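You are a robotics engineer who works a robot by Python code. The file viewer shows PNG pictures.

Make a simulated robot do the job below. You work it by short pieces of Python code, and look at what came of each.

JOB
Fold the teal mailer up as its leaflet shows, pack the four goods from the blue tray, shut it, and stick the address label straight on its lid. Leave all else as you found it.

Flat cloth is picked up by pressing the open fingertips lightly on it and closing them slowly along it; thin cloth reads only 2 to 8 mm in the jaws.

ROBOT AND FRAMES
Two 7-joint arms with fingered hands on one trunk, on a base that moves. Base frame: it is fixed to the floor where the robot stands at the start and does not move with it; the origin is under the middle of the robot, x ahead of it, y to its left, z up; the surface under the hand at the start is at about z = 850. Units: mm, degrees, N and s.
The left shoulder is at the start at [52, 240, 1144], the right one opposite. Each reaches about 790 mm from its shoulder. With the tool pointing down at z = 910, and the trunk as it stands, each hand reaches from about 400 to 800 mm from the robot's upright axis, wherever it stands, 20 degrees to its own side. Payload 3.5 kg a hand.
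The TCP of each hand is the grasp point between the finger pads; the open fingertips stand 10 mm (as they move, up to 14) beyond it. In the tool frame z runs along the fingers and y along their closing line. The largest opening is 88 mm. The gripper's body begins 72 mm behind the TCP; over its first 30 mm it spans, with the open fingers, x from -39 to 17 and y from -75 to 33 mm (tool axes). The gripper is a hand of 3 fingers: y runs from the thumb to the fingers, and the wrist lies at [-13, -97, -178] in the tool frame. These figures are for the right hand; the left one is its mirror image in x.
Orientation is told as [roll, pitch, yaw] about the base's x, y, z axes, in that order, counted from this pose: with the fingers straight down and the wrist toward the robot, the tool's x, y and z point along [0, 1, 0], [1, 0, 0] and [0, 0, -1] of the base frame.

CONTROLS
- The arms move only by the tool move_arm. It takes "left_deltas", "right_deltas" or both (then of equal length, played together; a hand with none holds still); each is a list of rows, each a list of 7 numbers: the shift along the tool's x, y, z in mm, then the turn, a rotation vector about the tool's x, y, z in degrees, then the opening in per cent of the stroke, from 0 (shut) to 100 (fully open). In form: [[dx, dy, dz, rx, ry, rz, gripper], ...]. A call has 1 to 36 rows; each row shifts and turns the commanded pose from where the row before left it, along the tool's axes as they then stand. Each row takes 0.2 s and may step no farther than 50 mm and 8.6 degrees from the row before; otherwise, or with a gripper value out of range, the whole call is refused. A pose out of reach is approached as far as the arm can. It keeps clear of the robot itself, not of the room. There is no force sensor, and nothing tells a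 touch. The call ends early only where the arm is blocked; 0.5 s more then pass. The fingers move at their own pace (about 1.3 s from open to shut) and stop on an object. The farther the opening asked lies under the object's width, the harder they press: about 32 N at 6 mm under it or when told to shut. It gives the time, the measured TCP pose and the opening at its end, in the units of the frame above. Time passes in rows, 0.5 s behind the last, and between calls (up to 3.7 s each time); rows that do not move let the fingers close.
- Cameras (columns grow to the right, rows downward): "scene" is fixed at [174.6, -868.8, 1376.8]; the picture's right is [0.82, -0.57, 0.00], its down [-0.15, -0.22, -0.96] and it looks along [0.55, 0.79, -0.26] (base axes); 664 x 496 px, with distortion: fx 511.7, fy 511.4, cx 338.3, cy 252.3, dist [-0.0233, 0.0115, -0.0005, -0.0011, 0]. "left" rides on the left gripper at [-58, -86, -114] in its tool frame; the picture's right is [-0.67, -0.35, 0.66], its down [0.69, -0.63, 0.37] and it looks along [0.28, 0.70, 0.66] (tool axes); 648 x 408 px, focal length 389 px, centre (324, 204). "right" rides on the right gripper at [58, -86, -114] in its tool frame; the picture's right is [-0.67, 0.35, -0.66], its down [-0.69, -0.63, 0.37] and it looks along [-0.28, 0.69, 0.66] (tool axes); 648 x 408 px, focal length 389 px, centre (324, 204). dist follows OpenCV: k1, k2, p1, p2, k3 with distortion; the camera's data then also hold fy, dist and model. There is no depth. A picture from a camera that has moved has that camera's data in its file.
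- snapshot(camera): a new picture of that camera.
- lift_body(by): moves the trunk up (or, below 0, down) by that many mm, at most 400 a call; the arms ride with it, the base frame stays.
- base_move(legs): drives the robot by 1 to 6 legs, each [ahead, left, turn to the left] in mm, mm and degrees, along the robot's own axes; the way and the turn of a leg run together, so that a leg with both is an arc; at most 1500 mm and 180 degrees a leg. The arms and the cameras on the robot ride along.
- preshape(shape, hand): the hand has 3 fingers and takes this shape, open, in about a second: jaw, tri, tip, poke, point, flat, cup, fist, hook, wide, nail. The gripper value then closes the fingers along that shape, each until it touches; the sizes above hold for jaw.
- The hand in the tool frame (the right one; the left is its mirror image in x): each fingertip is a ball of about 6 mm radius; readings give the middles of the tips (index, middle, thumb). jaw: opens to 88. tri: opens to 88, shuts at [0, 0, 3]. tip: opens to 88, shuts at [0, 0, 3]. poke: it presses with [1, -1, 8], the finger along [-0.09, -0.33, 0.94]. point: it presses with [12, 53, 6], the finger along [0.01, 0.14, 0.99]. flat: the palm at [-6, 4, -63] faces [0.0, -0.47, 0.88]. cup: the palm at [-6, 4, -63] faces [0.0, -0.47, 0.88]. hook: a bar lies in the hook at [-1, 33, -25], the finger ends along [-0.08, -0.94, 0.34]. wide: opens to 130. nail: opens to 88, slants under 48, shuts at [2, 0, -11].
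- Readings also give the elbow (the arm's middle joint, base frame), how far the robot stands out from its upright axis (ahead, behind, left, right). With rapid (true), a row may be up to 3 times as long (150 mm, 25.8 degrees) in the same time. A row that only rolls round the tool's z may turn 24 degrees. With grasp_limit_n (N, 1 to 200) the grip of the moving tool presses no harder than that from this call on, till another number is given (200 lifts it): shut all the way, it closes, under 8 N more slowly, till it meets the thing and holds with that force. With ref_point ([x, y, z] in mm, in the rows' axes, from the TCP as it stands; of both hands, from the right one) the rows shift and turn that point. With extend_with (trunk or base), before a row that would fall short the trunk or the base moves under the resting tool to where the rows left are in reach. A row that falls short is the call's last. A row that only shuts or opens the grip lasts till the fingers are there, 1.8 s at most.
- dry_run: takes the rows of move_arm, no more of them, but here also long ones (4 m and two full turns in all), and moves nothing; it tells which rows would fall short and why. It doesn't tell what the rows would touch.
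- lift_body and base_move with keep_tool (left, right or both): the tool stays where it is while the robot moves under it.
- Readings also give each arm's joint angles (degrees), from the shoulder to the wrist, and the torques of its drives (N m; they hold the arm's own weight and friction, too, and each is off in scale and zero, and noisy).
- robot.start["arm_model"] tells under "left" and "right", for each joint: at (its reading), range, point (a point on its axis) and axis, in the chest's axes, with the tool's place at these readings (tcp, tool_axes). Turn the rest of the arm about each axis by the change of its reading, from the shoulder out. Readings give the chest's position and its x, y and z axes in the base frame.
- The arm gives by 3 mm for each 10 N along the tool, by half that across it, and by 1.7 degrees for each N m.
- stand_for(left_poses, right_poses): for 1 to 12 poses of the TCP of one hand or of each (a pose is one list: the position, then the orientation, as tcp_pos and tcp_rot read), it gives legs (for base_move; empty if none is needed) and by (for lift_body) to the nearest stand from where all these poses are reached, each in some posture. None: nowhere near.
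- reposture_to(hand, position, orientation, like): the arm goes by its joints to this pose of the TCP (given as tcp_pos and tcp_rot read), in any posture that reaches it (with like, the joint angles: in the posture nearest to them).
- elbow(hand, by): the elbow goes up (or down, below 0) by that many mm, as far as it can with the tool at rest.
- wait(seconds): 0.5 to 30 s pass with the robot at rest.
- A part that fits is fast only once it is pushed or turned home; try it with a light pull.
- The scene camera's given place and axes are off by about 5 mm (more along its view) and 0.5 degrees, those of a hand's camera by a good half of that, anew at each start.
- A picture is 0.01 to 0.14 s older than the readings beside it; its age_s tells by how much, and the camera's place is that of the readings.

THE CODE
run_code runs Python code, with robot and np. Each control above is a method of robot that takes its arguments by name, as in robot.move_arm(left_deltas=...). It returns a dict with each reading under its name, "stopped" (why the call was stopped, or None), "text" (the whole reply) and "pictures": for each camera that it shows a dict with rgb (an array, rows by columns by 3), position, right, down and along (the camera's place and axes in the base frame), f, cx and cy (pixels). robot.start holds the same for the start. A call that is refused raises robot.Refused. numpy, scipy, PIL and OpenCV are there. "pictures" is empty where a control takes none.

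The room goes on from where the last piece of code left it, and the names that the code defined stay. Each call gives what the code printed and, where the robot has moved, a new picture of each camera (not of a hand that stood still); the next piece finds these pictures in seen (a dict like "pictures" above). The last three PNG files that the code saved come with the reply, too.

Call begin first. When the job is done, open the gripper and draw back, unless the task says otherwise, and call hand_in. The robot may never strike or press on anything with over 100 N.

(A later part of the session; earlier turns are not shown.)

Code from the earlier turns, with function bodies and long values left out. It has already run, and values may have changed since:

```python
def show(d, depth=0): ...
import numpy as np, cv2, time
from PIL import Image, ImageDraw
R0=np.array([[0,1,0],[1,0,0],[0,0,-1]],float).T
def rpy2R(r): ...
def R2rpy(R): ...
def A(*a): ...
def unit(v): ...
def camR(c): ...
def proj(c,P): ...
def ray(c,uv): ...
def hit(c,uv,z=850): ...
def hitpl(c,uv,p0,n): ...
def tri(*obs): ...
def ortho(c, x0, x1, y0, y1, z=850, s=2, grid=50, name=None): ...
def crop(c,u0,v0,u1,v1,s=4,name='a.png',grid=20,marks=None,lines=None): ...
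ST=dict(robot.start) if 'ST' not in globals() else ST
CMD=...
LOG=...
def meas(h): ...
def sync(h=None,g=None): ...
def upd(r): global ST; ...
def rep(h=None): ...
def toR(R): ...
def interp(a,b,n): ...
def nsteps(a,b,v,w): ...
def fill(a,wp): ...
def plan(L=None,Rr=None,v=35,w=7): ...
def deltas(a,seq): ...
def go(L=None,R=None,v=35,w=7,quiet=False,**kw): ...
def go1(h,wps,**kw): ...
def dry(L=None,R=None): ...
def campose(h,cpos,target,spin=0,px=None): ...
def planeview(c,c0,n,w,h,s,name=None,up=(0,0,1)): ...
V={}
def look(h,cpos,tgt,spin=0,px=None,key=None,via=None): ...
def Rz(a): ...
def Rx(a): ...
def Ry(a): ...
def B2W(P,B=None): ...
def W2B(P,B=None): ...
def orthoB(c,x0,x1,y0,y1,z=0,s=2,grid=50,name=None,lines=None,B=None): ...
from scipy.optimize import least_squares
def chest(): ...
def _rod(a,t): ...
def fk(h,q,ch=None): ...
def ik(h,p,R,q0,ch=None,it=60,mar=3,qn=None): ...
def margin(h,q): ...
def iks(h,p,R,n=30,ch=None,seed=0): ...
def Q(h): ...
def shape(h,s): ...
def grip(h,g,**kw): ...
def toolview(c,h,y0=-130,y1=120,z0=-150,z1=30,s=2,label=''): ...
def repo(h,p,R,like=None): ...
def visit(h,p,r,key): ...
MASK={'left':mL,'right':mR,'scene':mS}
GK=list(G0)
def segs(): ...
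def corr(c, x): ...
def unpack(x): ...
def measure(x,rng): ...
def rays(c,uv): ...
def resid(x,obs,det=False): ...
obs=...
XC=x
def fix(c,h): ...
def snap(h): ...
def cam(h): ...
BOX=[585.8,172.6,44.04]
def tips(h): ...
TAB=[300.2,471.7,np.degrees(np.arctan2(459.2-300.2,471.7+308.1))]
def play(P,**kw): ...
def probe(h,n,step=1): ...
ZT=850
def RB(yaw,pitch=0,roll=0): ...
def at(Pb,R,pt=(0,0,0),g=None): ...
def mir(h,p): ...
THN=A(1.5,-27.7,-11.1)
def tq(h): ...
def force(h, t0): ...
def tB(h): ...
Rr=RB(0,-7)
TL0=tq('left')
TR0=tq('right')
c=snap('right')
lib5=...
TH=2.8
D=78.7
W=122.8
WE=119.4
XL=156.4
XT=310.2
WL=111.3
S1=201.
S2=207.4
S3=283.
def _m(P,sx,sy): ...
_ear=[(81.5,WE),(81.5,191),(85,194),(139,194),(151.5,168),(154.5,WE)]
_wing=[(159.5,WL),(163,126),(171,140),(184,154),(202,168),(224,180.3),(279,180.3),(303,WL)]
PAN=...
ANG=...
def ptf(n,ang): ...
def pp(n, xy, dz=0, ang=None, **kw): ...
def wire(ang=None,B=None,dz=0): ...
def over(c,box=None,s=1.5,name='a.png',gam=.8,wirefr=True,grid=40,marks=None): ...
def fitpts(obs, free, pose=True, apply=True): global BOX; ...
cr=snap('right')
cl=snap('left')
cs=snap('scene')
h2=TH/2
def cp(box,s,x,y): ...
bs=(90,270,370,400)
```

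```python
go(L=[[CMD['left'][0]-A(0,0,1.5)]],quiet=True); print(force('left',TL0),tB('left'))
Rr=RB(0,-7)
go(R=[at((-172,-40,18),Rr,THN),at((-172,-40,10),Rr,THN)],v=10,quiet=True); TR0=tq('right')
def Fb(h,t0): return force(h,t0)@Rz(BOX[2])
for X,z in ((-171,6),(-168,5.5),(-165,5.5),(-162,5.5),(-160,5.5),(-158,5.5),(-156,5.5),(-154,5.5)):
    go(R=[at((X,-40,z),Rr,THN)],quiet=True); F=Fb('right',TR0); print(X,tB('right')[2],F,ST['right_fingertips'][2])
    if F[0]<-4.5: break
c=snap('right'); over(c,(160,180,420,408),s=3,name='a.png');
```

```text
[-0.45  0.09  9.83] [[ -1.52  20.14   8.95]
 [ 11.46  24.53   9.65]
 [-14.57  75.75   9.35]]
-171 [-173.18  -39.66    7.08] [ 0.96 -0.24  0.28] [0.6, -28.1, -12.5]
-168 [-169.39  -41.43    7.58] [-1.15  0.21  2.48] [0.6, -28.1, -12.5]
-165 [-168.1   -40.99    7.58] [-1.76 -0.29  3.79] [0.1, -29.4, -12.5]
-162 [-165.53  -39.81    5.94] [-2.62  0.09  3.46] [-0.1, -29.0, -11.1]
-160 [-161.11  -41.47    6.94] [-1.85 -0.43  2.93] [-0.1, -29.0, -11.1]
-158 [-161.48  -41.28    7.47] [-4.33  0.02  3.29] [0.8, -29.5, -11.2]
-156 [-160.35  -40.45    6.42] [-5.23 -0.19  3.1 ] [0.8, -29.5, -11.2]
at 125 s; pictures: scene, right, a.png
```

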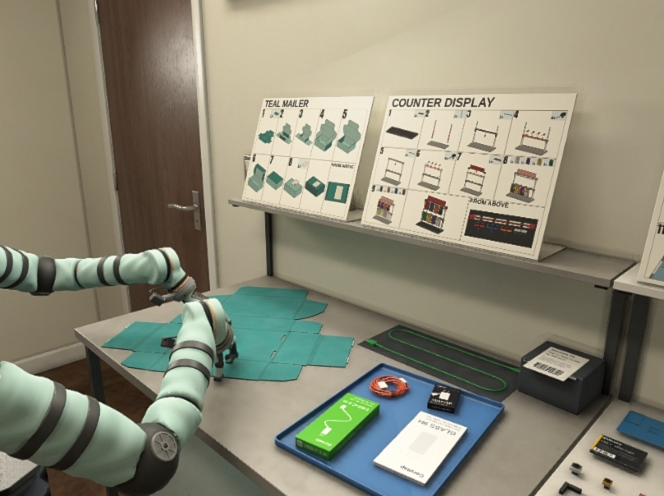

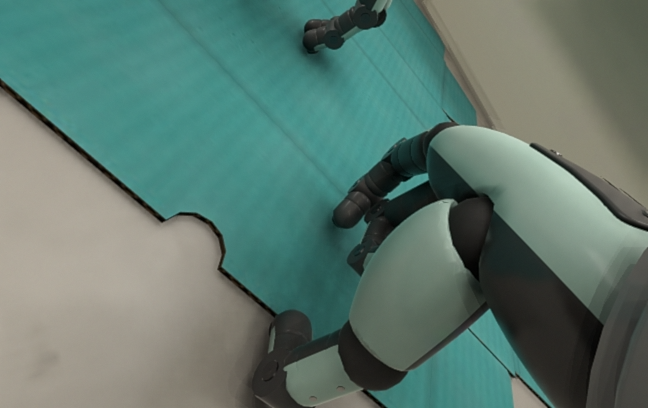

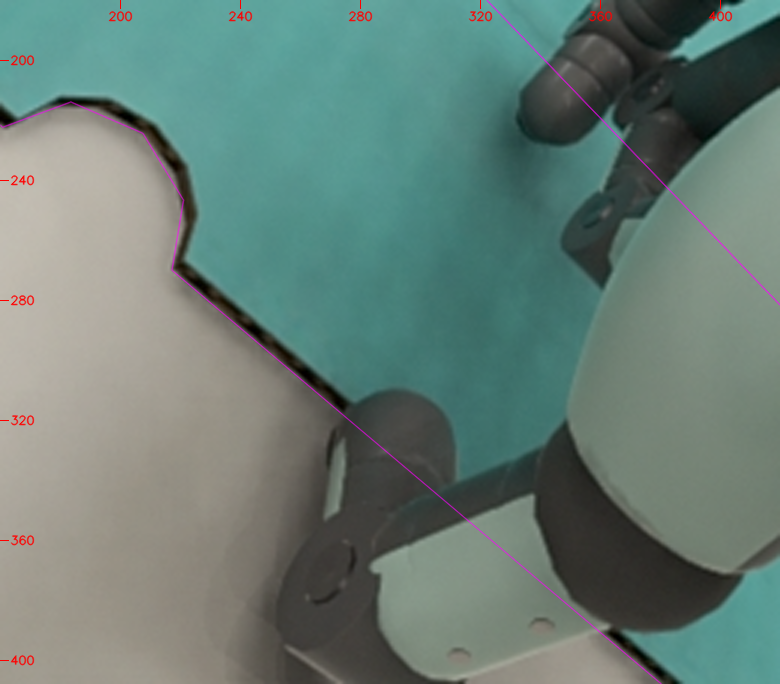

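```python
go(R=[at((-168,-40,7),Rr,THN),at((-168,-40,40),Rr,THN)],v=8,quiet=True)
go([[CMD['left'][0]+A(0,0,30)],[A(420,400,1050),[0,0,0],100]],[[A(480,-80,1000),[0,0,30]]])
p,R=A(300,560,1050),rpy2R([0,0,75]); t=dry(L=[[p,R]]); print(t)
if t.startswith('every'): go(L=[[p,R]])
```

```text
left t 130.5 [ 420.7  402.5 1048.1] [-0.3  0.  -0.3] err [ 0.7  2.5 -1.9] [-0.3  0.  -0.3] w 87.8 q [ -7  93  31 122 105 -83  58] el [  70  541 1166]
right t 130.5 [ 481.6  -78.3 1001.2] [-0.2  0.2 30.1] err [1.6 1.7 1.2] [-0.27  0.07  0.1 ] w 43.6 q [  58   35  -28  119   91 -123   77] el [ 316 -354 1013]
every row is in reach
left fingertips at the last pose, as now bent (base frame): [[319.0, 606.0, 1048.0], [304.0, 610.0, 1046.0], [287.0, 512.0, 1049.0]]
left t 133.1 [ 300.5  560.2 1051.6] [ 0.1  0.2 75. ] err [0.5 0.2 1.6] [-0.17  0.15 -0.  ] w 87.8 q [ -42   84   63  123  109 -129  133] el [  -9  537 1165]
at 133 s; pictures: scene, right, left
```

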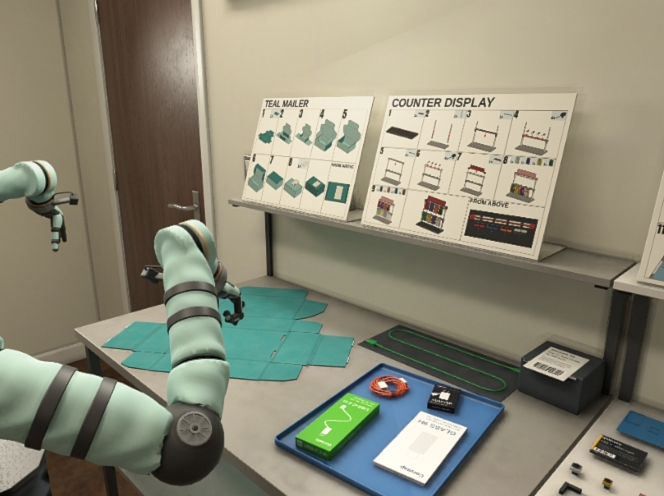

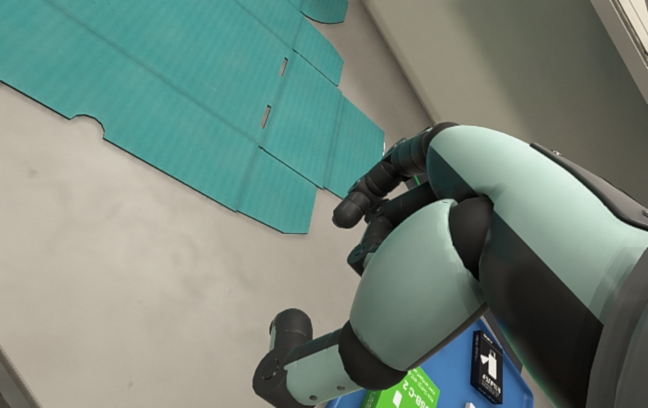

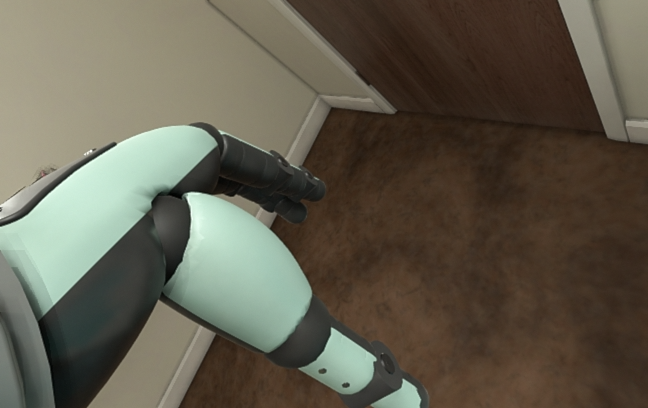

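```python
cl=cam('left'); print('room corner',hit(cl,(332,108),0),hit(cl,(205,370),0),hit(cl,(630,142),0))
cs=cam('scene'); print([hitpl(cs,(42,440),[0,y,0],[0,1,0]) for y in (-100,0,100)])
go(L=[[A(400,380,1050),[0,0,0]]])
shape('right','jaw')
def rob(): return A(*ST['robot x, y, heading'])
def base_to(x,y,hd,**kw):
    r=rob(); d=Rz(r[2]).T@A(x-r[0],y-r[1],0); legs=[]
    if np.hypot(d[0],d[1])>3: legs.append([float(d[0]),float(d[1]),0])
    if abs(hd-r[2])>.5: legs.append([0,0,float(hd-r[2])])
    q=upd(robot.base_move(legs=legs,**kw)); 
    for h in ('left','right'):
        if kw.get('keep_tool') not in (h,'both'): sync(h)
    print('robot',rob(),ST['stands out']); rep()
base_to(-50,230,11.5)
```

```text
room corner [ 572.13 2150.87    0.  ] [-839.9  1821.68    0.  ] [830.53 896.15   0.  ]
[array([ 185.02, -100.  ,  917.7 ]), array([186.17,   0.  , 857.72]), array([187.32, 100.  , 797.75])]
left t 135.8 [ 397.9  380.6 1051.4] [-0.1  0.   0.2] err [-2.1  0.6  1.4] [-0.1 -0.   0.2] w 87.8 q [-10  92  36 129 106 -87  65] el [  65  543 1165]
robot [-50.5 229.9  11.1] [546.0, 256.0, 609.0, 426.0]
left t 139.3 [ 270.6  680.5 1052.8] [ 0.   0.  11.2] err [0. 0. 0.] [0. 0. 0.] w 87.8 q [-10  92  36 129 106 -87  65] el [ -88  777 1165]
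right t 139.3 [ 441.   247.1 1000.9] [ 0.   0.3 41.4] err [0. 0. 0.] [0. 0. 0.] w 81.9 q [  58   35  -28  119   91 -123   76] el [ 329  -57 1010]
at 139 s; pictures: scene, right, left
```

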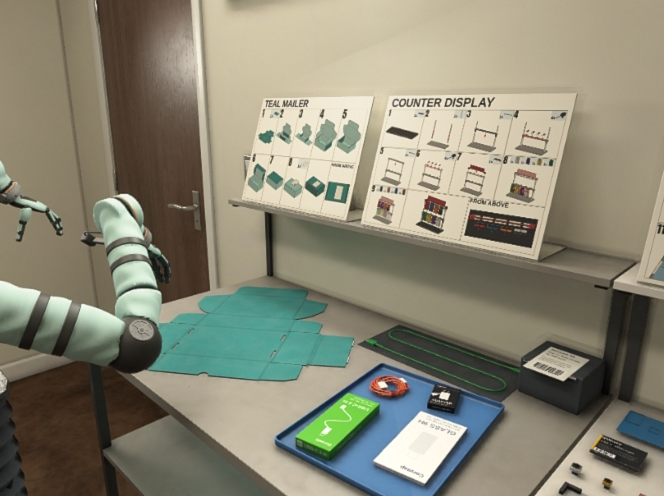

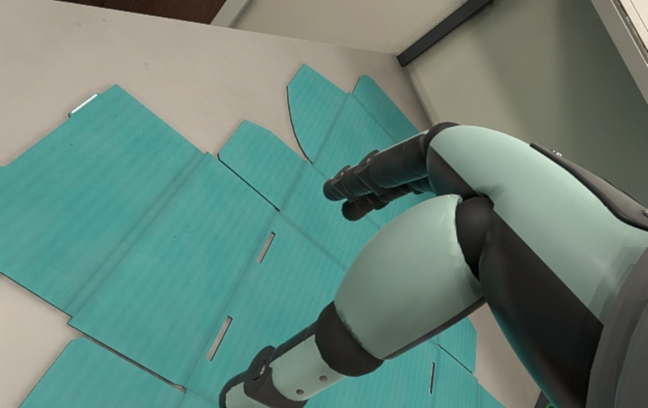

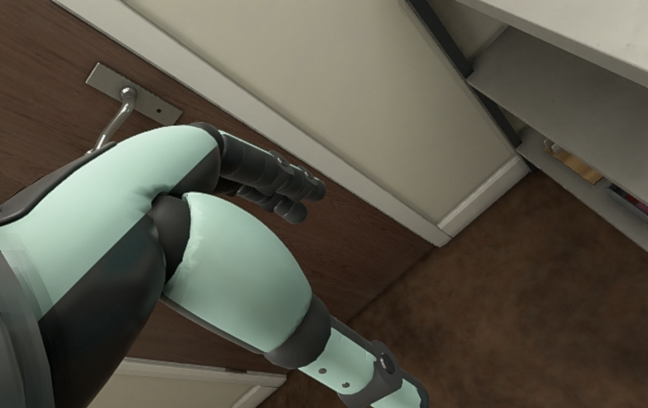

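```python
ANG['F']=0
cr=cam('right'); over(cr,name='a.png')
cl=cam('left'); print('table left edge',[W2B(hit(cr,uv),TAB) for uv in ((100,12),(300,40))],[W2B(hit(cl,uv),TAB) for uv in ((520,14),(640,80))])
def T2W(x,y,z=0): return B2W([x,y,z],TAB)
def holdpose(B,Pb,yaw,g=None,pitch=0): return [B2W(Pb,B),Rz(B[2]+yaw)@Ry(pitch)@R0,g]
B1=[*T2W(58,-95)[:2],TAB[2]]; print(B1)
Bs=[list(A(*BOX)+(A(*B1)-A(*BOX))*t) for t in np.linspace(0,1,6)]
L=[holdpose(BOX,(20,85,100),-45,50)]+[holdpose(B,(20,85,10),-45,50) for B in Bs]
Rw=[holdpose(BOX,(20,-85,100),10,50)]+[holdpose(B,(20,-85,10),10,50) for B in Bs]
print(dry(L,Rw))
```

```text
table left edge [array([138.15,   0.86,   0.  ]), array([372.9 ,   3.55,   0.  ])] [array([251.09,  -0.84,   0.  ]), array([107.62,  10.08,   0.  ])]
[np.float64(376.0105041434874), np.float64(390.2029604125998), np.float64(11.524543557236756)]
every row is in reach
left fingertips at the last pose, as now bent (base frame): [[416.0, 446.0, 857.0], [424.0, 458.0, 855.0], [336.0, 505.0, 858.0]]
right fingertips at the last pose, as now bent (base frame): [[456.0, 334.0, 858.0], [462.0, 321.0, 857.0], [366.0, 293.0, 859.0]]
at 139 s; pictures: scene, a.png
```

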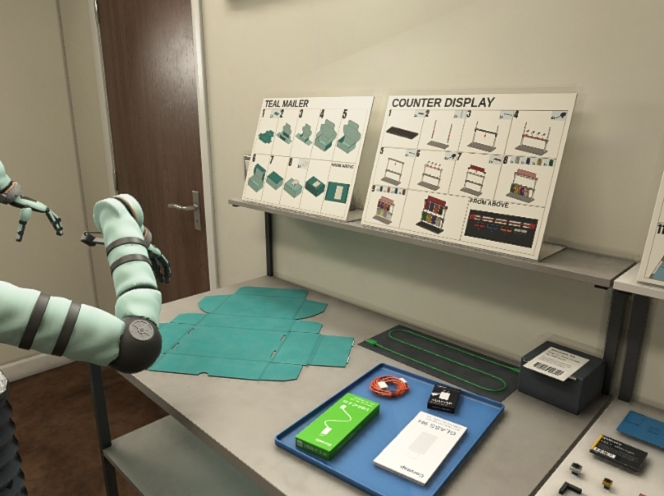

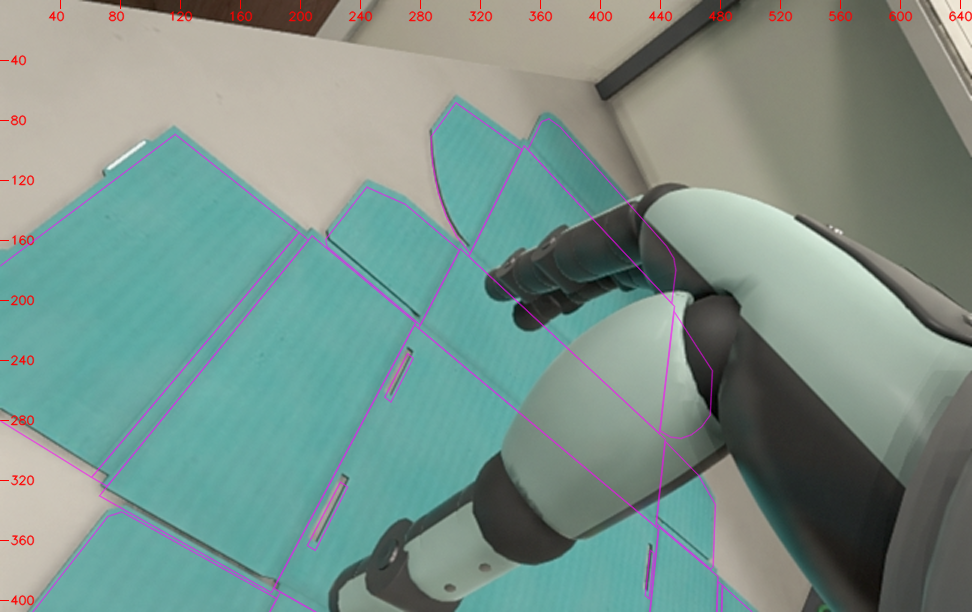

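```python
def res2(y,obs):
    x=np.r_[y[:21],852.9,y[21:]]; return resid(x,obs)
r=least_squares(res2,np.r_[XC[:21],XC[22:]],args=(obs,),loss='soft_l1'); print(np.median(np.abs(r.fun)),r.x[:21],r.x[21:])
CX={'left':r.x[0:6],'right':r.x[6:12],'scene':r.x[12:18]}
PL,PR=(30,58),(30,-92)
def both(B,z,g=None): return holdpose(B,(*PL,z),-45,g),holdpose(B,(*PR,z),10,g)
l,r_=both(BOX,110,50); go(R=[r_]); go(L=[l])
l,r_=both(BOX,18); go([l],[r_],v=20); TL0=tq('left'); TR0=tq('right')
l,r_=both(BOX,9.5); go([l],[r_],v=4,quiet=True); print(Fb('left',TL0),Fb('right',TR0))
B0=list(BOX)
def Bt(t): return list(A(*B0)+(A(*B1)-A(*B0))*t)
W_=[both(Bt(t),9.5) for t in np.linspace(0,.3,4)[1:]]
go([w[0] for w in W_],[w[1] for w in W_],v=10,w=2); print(Fb('left',TL0),Fb('right',TR0))
BOX=Bt(.3); over(snap('scene'),(60,260,380,400),s=3,name='a.png');
```

```text
0.45653091677608826 [  0.29   0.05   0.57   0.03  -0.26  -0.23   2.19   2.62   0.98  -0.    -0.2    0.17  -1.04   0.03   3.96  -0.23  -0.11  -0.18 585.7  172.52  44.03] [ 78.73 122.75 156.44 119.4  193.97 282.98 156.48 310.25 382.06 111.27 180.3  106.62 204.  ]
right t 142.0 [674.6 135.3 960.7] [-0.1  0.  56. ] err [-2.69 -0.66  0.7 ] [-0.06 -0.08 -0.07] w 43.4 q [ 71  32 -10  48  86 -96  -8] el [ 355  -20 1069]
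MSG ['left hand out of reach, approached as far as the arm can: row 8 (row 8: joint 1, 2 at its end (1 is at the shoulder); short by 29.0 mm and 1.0 degrees)']
left t 144.8 [ 403.9  486.4 1009.2] [ 0.3 -0.2  7. ] err [-165.37  246.36   49.2 ] [ 0.31 -0.18  5.93] w 66.8 q [-64 146  78 116  88 -68  96] el [ 115  690 1270]
MSG ['left hand out of reach, approached as far as the arm can: row 1 (row 1: joint 1, 2 at its end (1 is at the shoulder); short by 10.0 mm and 0.0 degrees)']
left t 145.5 [ 401.8  486.2 1002.8] [ 0.3 -0.2  7. ] err [-167.47  246.16  134.8 ] [ 0.31 -0.18  5.93] w 47.3 q [-65 147  77 116  86 -67  97] el [ 118  690 1269]
right t 145.5 [674.3 133.8 942. ] [ 0.  0. 56.] err [-2.99 -2.16 74.  ] [-0.    0.   -0.07] w 43.4 q [ 69  31  -9  48  84 -94 -10] el [ 354  -19 1056]
[ 0.49 -0.42 -0.46] [ 1.09 -0.34 -0.84]
left t 149.7 [339.8 546.9 993.3] [-0.3 -0.2 -3.2] err [-176.67  240.5   133.8 ] [-0.32 -0.17  6.1 ] w 43.3 q [-52 129  58 127  83 -49  76] el [  36  728 1280]
right t 149.7 [602.7 183.4 934.3] [-0.2 -0.1 45.7] err [-1.31 -1.19 74.8 ] [-0.07 -0.21 -0.  ] w 43.4 q [ 56  30 -14  81  77 -99  23] el [322 -36 993]
[-0.15  1.64  3.32] [ 0.94  0.89 -1.2 ]
at 150 s; pictures: scene, right, left, a.png
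```

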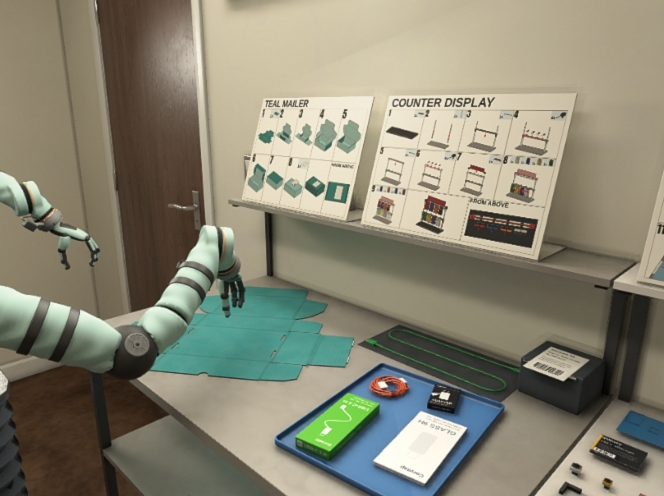

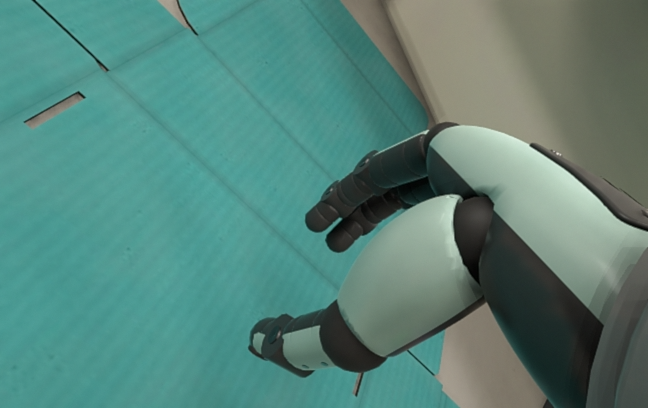

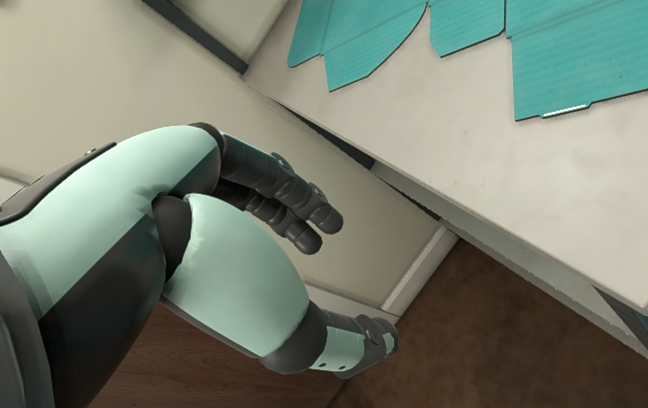

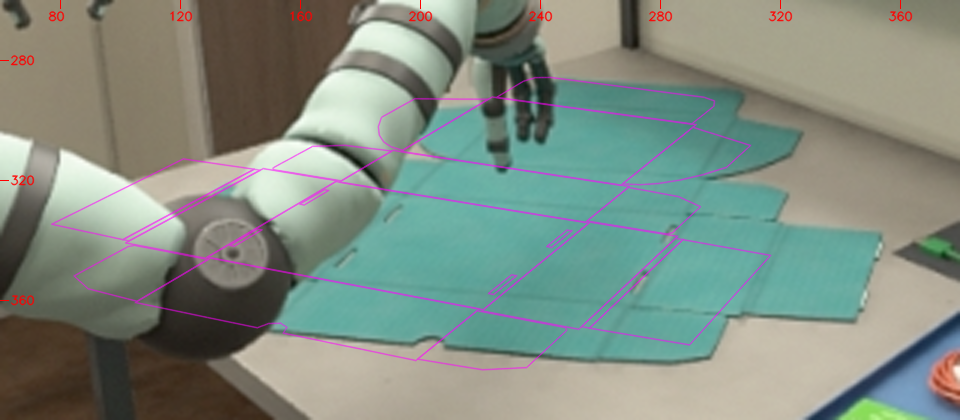

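```python
BOX=list(B0); sync()
class Halt(Exception): pass
SKIP=('time','left_','right_','trunk travel','robot x','stands out','chest ','left joints allow','right joints allow')
def play(P,check=True,**kw):
    n=len(next(iter(P.values()))); r=None
    for i in range(0,n,36):
        args={h+'_deltas':deltas(CMD[h],P[h][i:i+36]) for h in P}
        if check and max(np.abs(np.array(a)[:,:3]).sum()+3*np.abs(np.array(a)[:,3:6]).sum() for a in args.values())>40:
            t=robot.dry_run(**args)['text']
            if not t.startswith('every'): raise Halt('dry run: '+t[:400])
        r=upd(robot.move_arm(**args,**kw)); LOG.append(r['text'])
        for h in P: CMD[h]=list(P[h][i:i+36][-1])
        extra=[l for l in r['text'].split('\n') if not any(l.startswith(k) for k in SKIP)]
        if extra or r.get('stopped'):
            print('MSG',extra)
            if r.get('stopped') or any('reach' in l or 'short' in l or 'block' in l for l in extra):
                for h in P: sync(h); rep(h)
                raise Halt('move ended early')
    return True
def track(h,q,poses,ch=None):
    qs=[];P=[]
    for p,R in poses:
        q,e,pts=ik(h,p,R,q,ch,it=25)
        if e>1.5: return None
        qs.append(q); P.append(pts)
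    return np.array(qs),np.array(P)
def dense(poses,v=60,w=15):
    poses=[[np.array(p[0],float),toR(p[1]),0] for p in poses]; out=[poses[0]]
    for a,b in zip(poses,poses[1:]): out+=interp(a,b,nsteps(a,b,v,w))
    return [(o[0],o[1]) for o in out]
def postures(h,poses,n=40,ch=None,zmin=930,top=4,show=True):
    D_=dense(poses); out=[]
    for q,pts in iks(h,*D_[0],n,ch):
        t=track(h,q,D_,ch)
        if t is None: continue
        qs,P=t; m=min(margin(h,x) for x in qs); c,Rc=chest() if ch is None else ch
        lat=((P[:,3]-c)@Rc[:,1]*(1 if h=='left' else -1)).min()
        sc=min(m,30)-max(0,zmin-P[:,3,2].min())/3-max(0,270-lat)/5-max(0,P[:,3,2].max()-1150)/20-max(0,20-np.abs(qs[:,5]).min())
        out.append((sc,q,m,P[0,3],qs[-1],P[-1,3]))
    out.sort(key=lambda o:-o[0])
    if show:
        for o in out[:top]: print(h,'%.0f'%o[0],o[1].round(),'m %.0f'%o[2],o[3].round(),'->',o[4].round(),o[5].round())
        if not out: print(h,'no posture')
    return [o[1] for o in out]
Ls=[both(BOX,130)[0]]+[both(Bt(t),9.5)[0] for t in (0,.5,1)]
qs=postures('left',Ls)
Rs=[both(BOX,110)[1]]+[both(Bt(t),9.5)[1] for t in (0,.5,1)]
postures('right',Rs);
```

```text
left 3 [ 89.   7. -51.  59.  67. -96.  81.] m 26 [ 279.  457. 1105.] -> [ 52.  58. -53. 115.  74. -65.  39.] [ 119.  723. 1044.]
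left 2 [ 88.   6. -49.  59.  65. -97.  81.] m 25 [ 277.  454. 1099.] -> [ 50.  57. -49. 115.  74. -68.  38.] [ 116.  719. 1032.]
left -1 [  85.    3.  -42.   59.   59. -100.   78.] m 23 [ 273.  445. 1084.] -> [ 44.  51. -40. 115.  75. -76.  36.] [107. 706. 999.]
left -3 [113.  14. -98.  59.  98. -65.  86.] m 28 [ 278.  453. 1221.] -> [ 104.   61. -119.  115.   48.  -25.   72.] [ 186.  688. 1225.]
right 30 [ 74.  36. -24.  45.  96. -88. -10.] m 34 [ 363.  -32. 1086.] -> [  49.   22.  -46.  110.   55. -115.   92.] [286.  -6. 939.]
right 30 [ 81.  45. -55.  46. 117. -73. -14.] m 33 [ 365.  -54. 1126.] -> [ 75.  37. -76. 111.  64. -95. 112.] [ 359.  -26. 1069.]
right 30 [ 76.  40. -36.  46. 104. -82. -11.] m 34 [ 364.  -43. 1100.] -> [  58.   30.  -57.  110.   60. -108.  101.] [322. -24. 987.]
right 30 [ 74.  37. -25.  45.  96. -87. -10.] m 34 [ 363.  -33. 1087.] -> [  49.   23.  -47.  110.   55. -114.   93.] [290.  -8. 943.]
at 150 s; pictures: none, as the robot has not moved
```

```python
go(R=[both(BOX,110)[1]])
p=A(500,380,1020); R=rpy2R([0,0,0]); q,e,_=ik('left',p,R,[70,30,-50,90,70,-90,70]); print(q,e)
repo('left',p,R,q)
l,r_=both(BOX,110,50); go(L=[l])
l,r_=both(BOX,18); go([l],[r_],v=20); TL0=tq('left'); TR0=tq('right')
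l,r_=both(BOX,9.5); go([l],[r_],v=4,quiet=True); print(Fb('left',TL0),Fb('right',TR0))
W_=[both(Bt(t),9.5) for t in np.linspace(0,.3,4)[1:]]
go([w[0] for w in W_],[w[1] for w in W_],v=10,w=2); print(Fb('left',TL0),Fb('right',TR0))
BOX=Bt(.3); over(snap('right'),name='a.png');
```

```text
right t 150.7 [676.2 138.3 958.7] [ 0.2 -0.1 56. ] err [-1.09  2.34 -1.3 ] [ 0.19  0.11 -0.07] w 43.4 q [ 72  31  -9  47  85 -96  -9] el [ 361  -16 1068]
[  78.72   35.3   -46.61   96.91   83.47 -110.61   89.79] 0.0019618010943217453
left t 154.3 [ 499.9  378.7 1020.5] [ 0.   0.2 -0.1] err [-0.1 -1.3  0.5] [ 0.   0.2 -0.1] w 43.3 q [  80   36  -48   98   84 -110   90] el [ 244  615 1102]
left t 155.8 [570.5 239.2 959.7] [0.  0.1 0.9] err [ 1.23 -0.84 -0.3 ] [-0.    0.1  -0.17] w 43.4 q [ 88   8 -55  60  67 -93  82] el [ 277  464 1100]
left t 157.8 [568.5 240.2 866.5] [-0.1  0.   0.9] err [-0.77  0.16 -1.5 ] [-0.1  -0.   -0.17] w 43.4 q [ 80   5 -60  55  56 -81  80] el [ 264  456 1056]
right t 157.8 [677.2 138.5 866.3] [ 0.1 -0.1 56. ] err [-0.09  2.54 -1.7 ] [ 0.14  0.03 -0.07] w 43.4 q [ 66  27  -9  40  79 -83 -20] el [ 348   -6 1037]
[0.68 0.03 9.32] [-0.77 -0.88  7.63]
left t 161.2 [517.2 307.  861.7] [ 0.   0.  -9.2] err [0.73 0.6  2.2 ] [0.  0.  0.1] w 45.2 q [ 71  23 -60  84  60 -83  76] el [ 242  562 1030]
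right t 161.2 [602.8 187.  863.6] [ 0.  -0.4 45.5] err [-1.21  2.41  4.1 ] [ 0.29 -0.28 -0.2 ] w 44.2 q [ 50  26 -14  77  68 -88  14] el [301 -30 965]
[ 0.02 -0.78  2.45] [-0.26 -0.45  4.45]
at 161 s; pictures: scene, right, left, a.png
```

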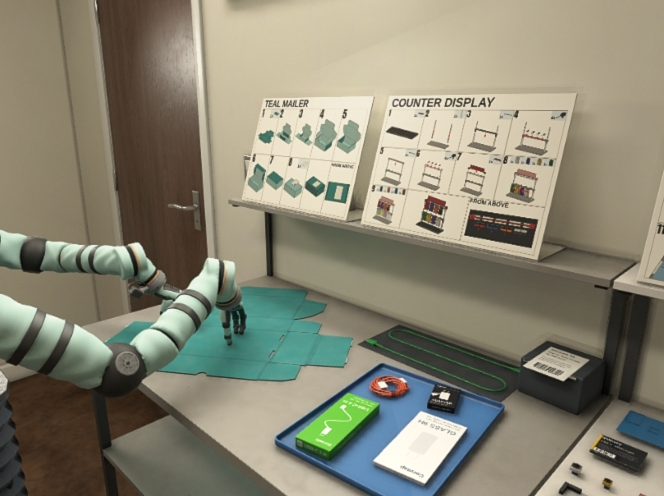

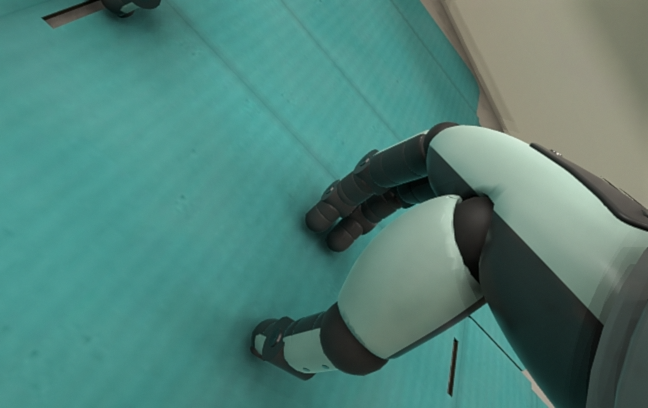

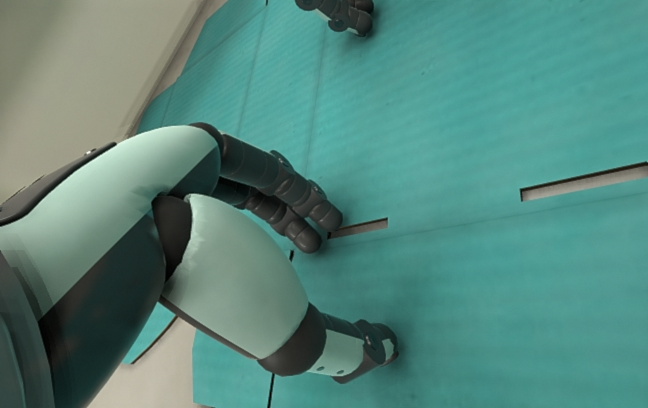

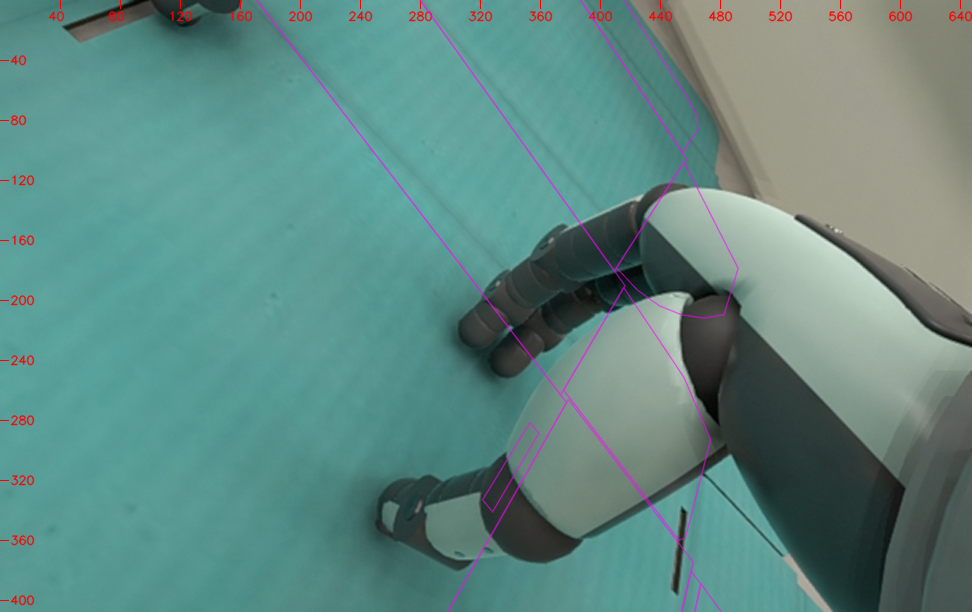

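```python
go([[CMD['left'][0]+A(0,0,60)]],[[CMD['right'][0]+A(0,0,60)]],quiet=True)
BOX=list(B0); shape('left','wide'); shape('right','wide'); print(ST['left_fingertips'],ST['right_fingertips'])
over(snap('right'),name='a.png'); over(snap('left'),name='b.png');
```

```text
[[-4.0, 69.9, -12.3], [8.9, 71.3, -11.0], [0.1, -72.1, -13.6]] [[5.3, 70.4, -12.8], [-8.7, 68.5, -9.3], [-0.8, -70.3, -11.2]]
at 165 s; pictures: scene, right, left, a.png, b.png
```

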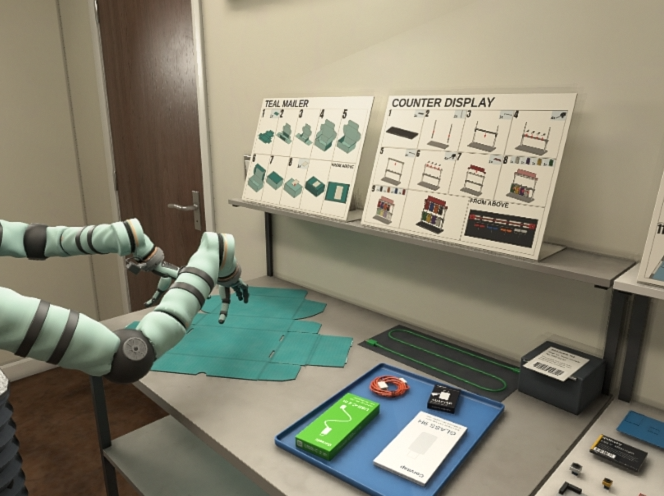

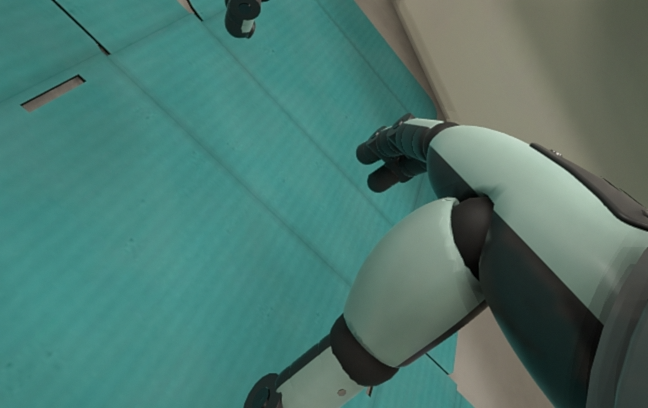

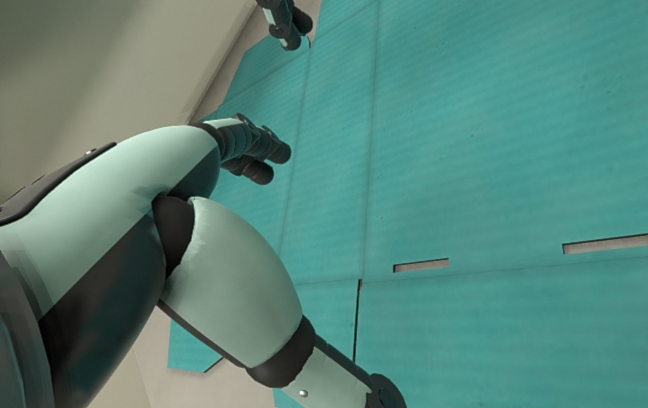

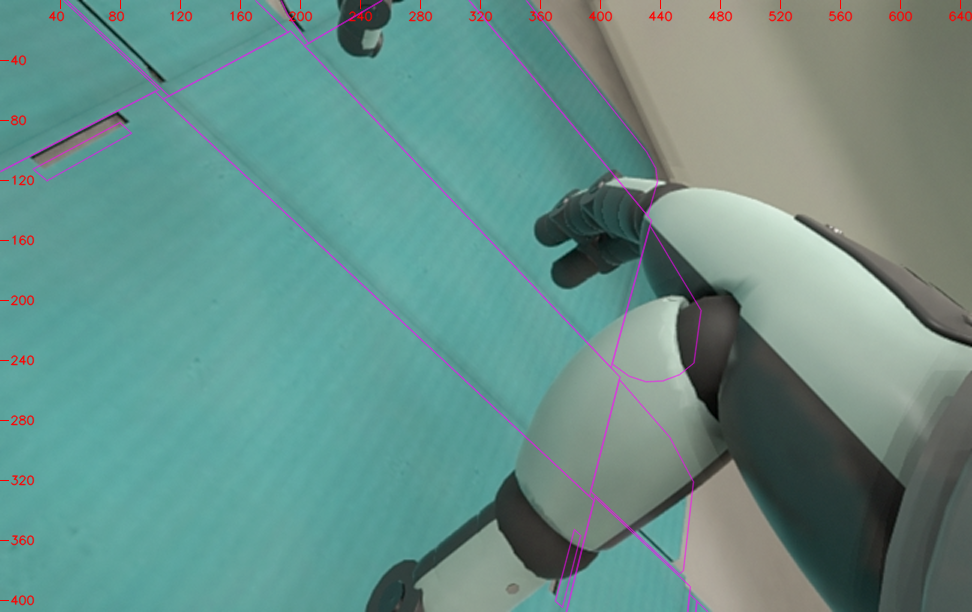

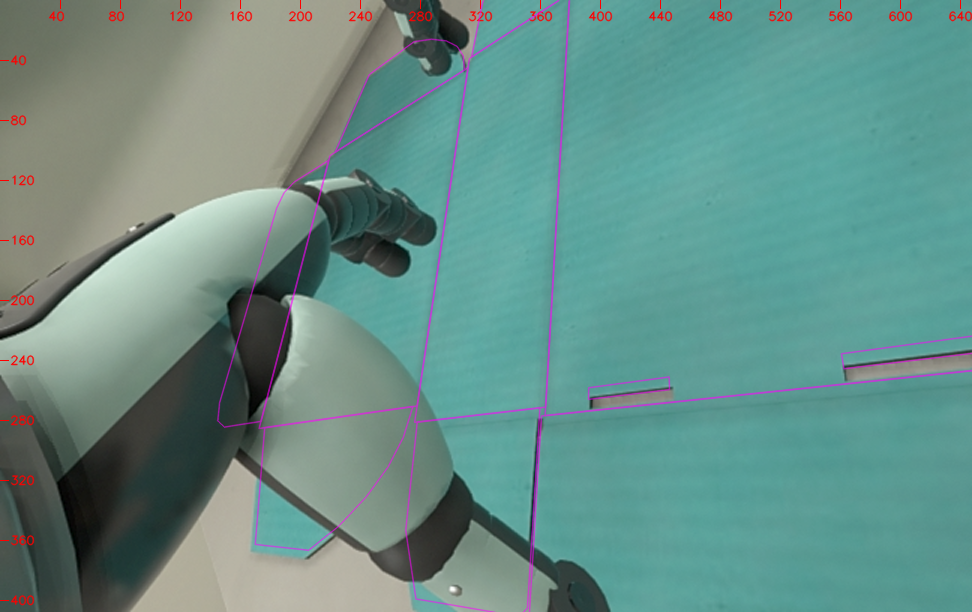

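```python
BOX=[*B2W([0,4,0])[:2],BOX[2]]; B0=list(BOX)
T0={}
def zero(h): T0[h]=tq(h)
def Fh(h): return Fb(h,T0[h])
def press(hs,F=6,maxd=14,step=1.,d=(0,0,-1),vb=True):
    hs=[hs] if isinstance(hs,str) else list(hs); d=unit(d)
    for h in hs: zero(h)
    act=list(hs); n=0
    while act and n*step<maxd:
        play({h:[[CMD[h][0]+d*step,CMD[h][1],CMD[h][2]]] for h in act}); n+=1
        act=[h for h in act if -force(h,T0[h])@d<F]
    if vb:
        for h in hs: print('press',h,'F',Fh(h),'cmd',W2B(CMD[h][0]),'tips',tB(h).round(1).tolist(),'NOT REACHED' if h in act else '')
PL,PR=(20,45),(0,-90)
l,r_=both(BOX,50); go([l],[r_],quiet=True)
l,r_=both(BOX,4); go([l],[r_],v=15,quiet=True)
press(['left','right'],5)
ZL,ZR=CMD['left'][0][2]-ZT,CMD['right'][0][2]-ZT
def drag(t0,t1):
    ts=np.linspace(t0,t1,4)[1:]
    go([both(Bt(t),ZL)[0] for t in ts],[both(Bt(t),ZR)[1] for t in ts],v=8,w=1.5); print(Fh('left'),Fh('right'))
drag(0,.15); BOX=Bt(.15); over(snap('right'),name='a.png');
```

```text
press left F [ 0.59 -0.14  4.91] cmd [20. 45. -5.] tips [[66.2, -7.2, 9.6], [76.6, 1.0, 8.4], [-31.1, 96.4, 9.7]] 
press right F [-0.54 -0.45  6.54] cmd [ -0. -90.  -7.] tips [[69.5, -70.6, 10.1], [72.4, -84.3, 7.5], [-68.8, -100.2, 7.7]] 
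left t 175.9 [542.5 259.2 845.3] [ 0.3 -0.6 -4.5] err [ 1.19 -0.26  0.3 ] [ 0.25 -0.62 -0.38] w 130.1 q [ 76  12 -64  68  56 -80  80] el [ 258  500 1040]
right t 175.9 [615.7 146.2 845.9] [ 0.  -0.7 50.4] err [1.15 1.89 2.9 ] [ 0.54 -0.44 -0.49] w 129.9 q [ 49  29 -11  71  75 -86   1] el [300 -49 964]
[ 1.56 -2.61  1.31] [ 0.68 -1.15  6.02]
at 176 s; pictures: scene, right, left, a.png
```

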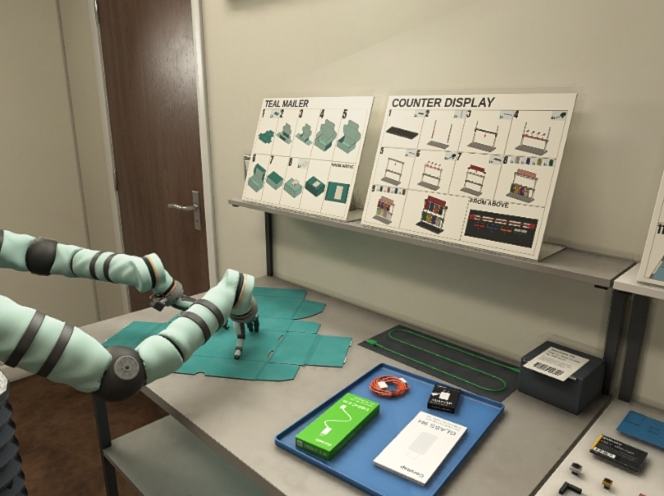

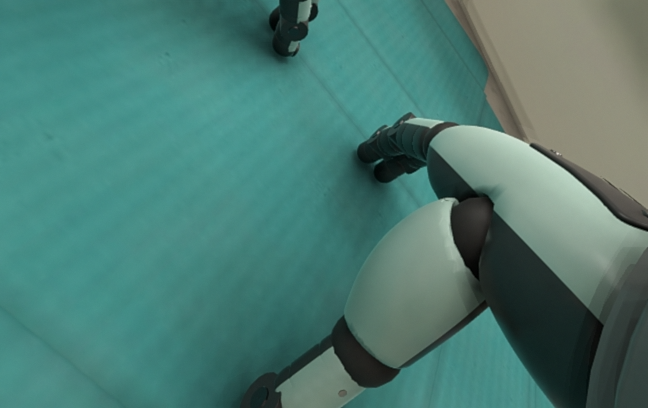

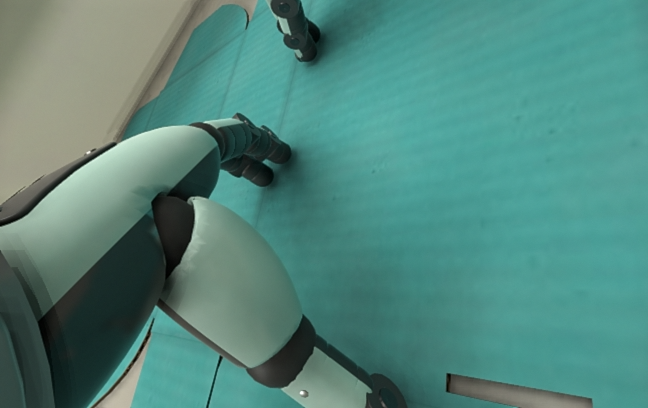

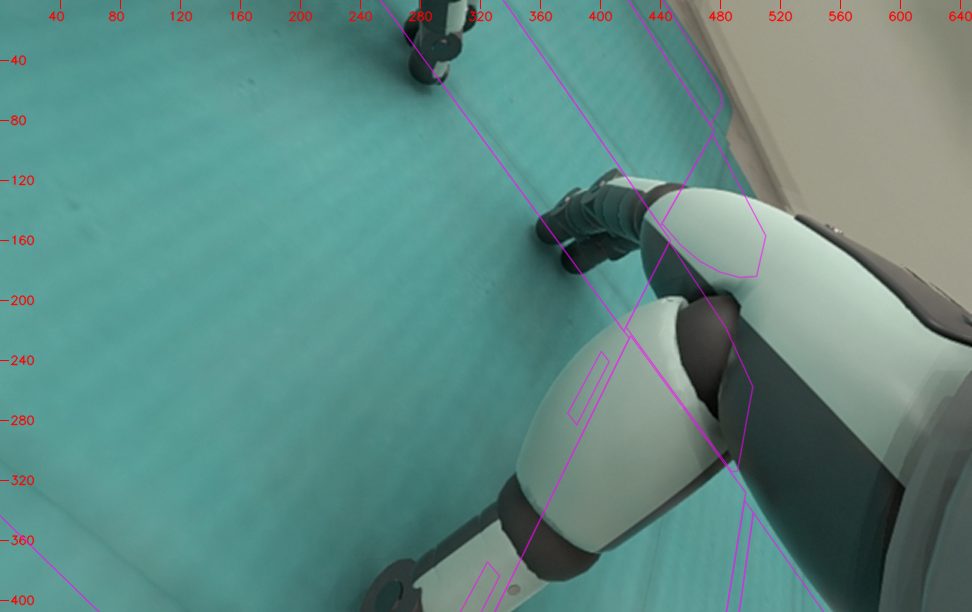

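```python
go([[CMD['left'][0]+A(0,0,60)],[A(450,420,980)]],[[CMD['right'][0]+A(0,0,60)]],quiet=True)
BOX=list(B0); shape('right','flat'); print(ST['right_fingertips'])
MF=A(*ST['right_fingertips'][1]); Rr=RB(-10,0)
go(R=[at((60,-20,40),Rr,MF),at((60,-20,14),Rr,MF)],v=20)
press('right',4); c0=snap('right'); s0=snap('scene')
for i in range(3):
    go(R=[[CMD['right'][0]+A(-12,6,0)]],v=4,quiet=True); print(Fh('right'),tB('right')[1])
over(snap('scene'),(90,270,370,400),s=3,name='a.png');
```

```text
[[10.0, 80.7, -20.0], [-9.1, 89.8, -16.8], [44.1, 41.2, -38.2]]
right t 181.6 [565.7 166.8 846.4] [ 0.4  0.  35.9] err [ 0.27  2.01 -0.8 ] [ 0.32  0.24 -0.17] w 80.4 q [ 41  28 -15  91  63 -91  30] el [269 -62 933]
press right F [-0.75 -0.44  4.32] cmd [-26.86   4.56 -11.8 ] tips [[53.1, 0.2, 9.7], [60.4, -19.8, 6.5], [24.7, 30.7, 29.1]] 
[ 0.79 -1.03  1.6 ] [55.83 -6.17  7.2 ]
[ 0.51 -1.04  3.95] [54.58  4.29  7.8 ]
[ 1.28 -1.67  5.57] [49.23 17.49  7.87]
at 190 s; pictures: scene, right, left, a.png
```

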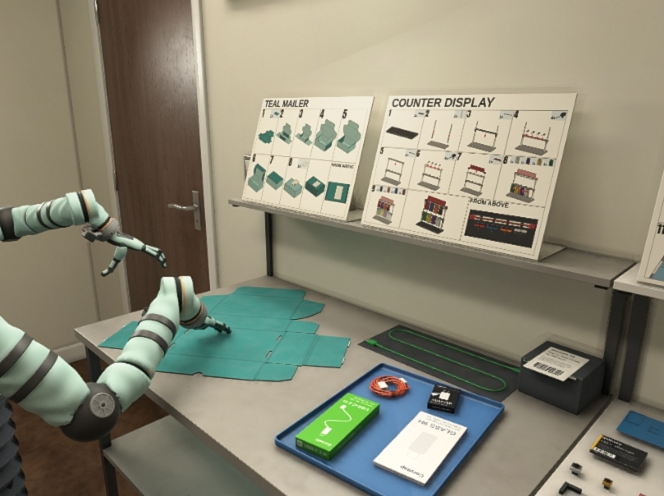

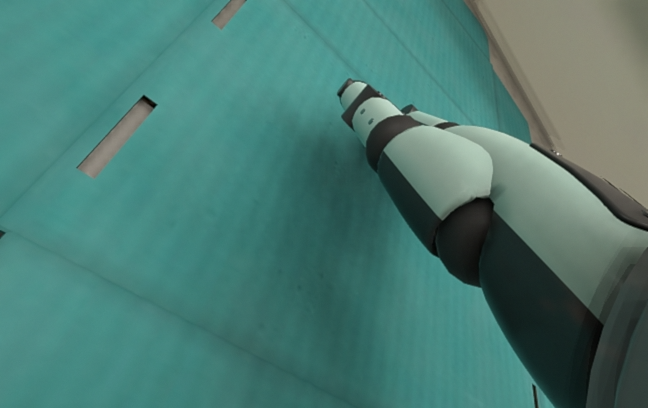

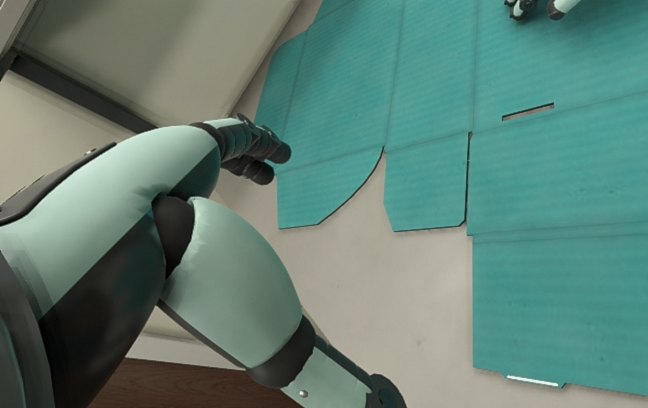

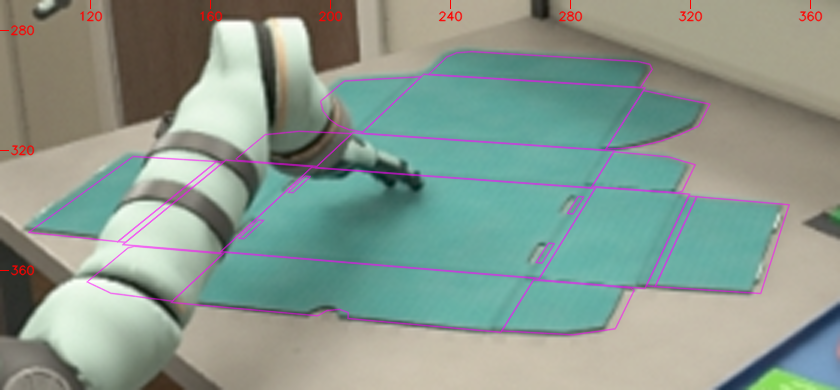

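```python
go(R=[[CMD['right'][0]+A(0,0,80)],[A(520,60,1000),[0,0,40]]],quiet=True)
shape('right','poke'); shape('left','poke')
base_to(0,170,8)
GG=dict(zip(GK,r.x[21:]))
def flatfit(cams,rngs=(10,8,5,3)):
    global BOX,V,MASK
    Vs=V; V={str(i):c for i,c in enumerate(cams)}; g=[GG[k] for k in GK]; b=A(*BOX)
    try:
        for rng in rngs:
            ob=measure(np.r_[np.zeros(18),b,852.9,g],rng)
            rr=least_squares(lambda b:resid(np.r_[np.zeros(18),b,852.9,g],ob)[:-18],b,loss='soft_l1'); b=rr.x
    finally: V=Vs
    BOX=[float(v) for v in b]; print('flatfit',np.round(BOX,1),len(rr.fun),np.median(np.abs(rr.fun)).round(2),'table',W2B([*BOX[:2],ZT],TAB)[:2],BOX[2]-TAB[2])
cr,cl=snap('right'),snap('left'); flatfit([cr,cl]); over(cr,name='a.png'); print(ST['left_fingertips'],ST['right_fingertips'])
B0=list(BOX); B1=[*T2W(60,-95)[:2],TAB[2]]
PK={h:A(*ST[h+'_fingertips'][0]) for h in ('left','right')}
def fpose(h,B,Pb,Rw,g=None): return [B2W(Pb,B)-Rw@PK[h],Rw,g]
def cage(t,z,out=0):
    B=Bt(t); return fpose('left',B,(-86.5-out,200+out,z),rpy2R([0,0,-30+30*t])),fpose('right',B,(86.5+out,-200-out,z),rpy2R([0,0,10+20*t]))
postures('left',[cage(t,6)[0] for t in (0,.5,1)]); postures('right',[cage(t,6)[1] for t in (0,.5,1)]);
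print(dry([cage(0,60)[0]]+[cage(t,6)[0] for t in (0,.5,1)],[cage(0,60)[1]]+[cage(t,6)[1] for t in (0,.5,1)]))
```

```text
robot [  4.6 171.7   8.2] [563.0, 251.0, 457.0, 511.0]
left t 196.4 [506.1 335.1 980.8] [ 0.   0.1 -7.2] err [0. 0. 0.] [0. 0. 0.] w 0.1 q [  72   49  -51  113   82 -101   88] el [ 275  602 1097]
right t 196.4 [ 560.3  -28.3 1001.2] [ 0.  -0.2 36.9] err [0. 0. 0.] [0. 0. 0.] w 0.3 q [  42   47    0  109   99 -117   43] el [ 304 -225  999]
flatfit [580.6 184.8  45.9] 98 0.65 table [ 217.45 -337.13] 34.42315880388024
[[-2.2, 0.0, 3.2], [7.2, -2.7, -39.3], [-5.1, -1.7, -33.0]] [[1.7, -1.0, 3.5], [-7.8, -3.4, -39.9], [5.5, -3.4, -33.6]]
left no posture
right no posture
left hand would fall short: row 3, 4 (row 3: joint 4 at its end (1 is at the shoulder); short by 39.0 mm and 3.0 degrees; another posture of the arm reaches the last pose; with extend_with the robot looks for a place from which the rows are in reach)
right hand would fall short: row 1, 2 (row 1: the arm is stretched; short by 12.0 mm and 1.0 degrees; another posture of the arm reaches the last pose; with extend_with the robot looks for a place from which the rows are in reach)
left fingertips at the last pose, as now bent (base frame): [[256.0, 568.0, 856.0], [253.0, 577.0, 898.0], [254.0, 565.0, 893.0]]
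right fingertips at the last pose, as now bent (base frame): [[504.0, 212.0, 856.0], [507.0, 201.0, 899.0], [500.0, 213.0, 893.0]]
at 196 s; pictures: scene, right, left, a.png
```

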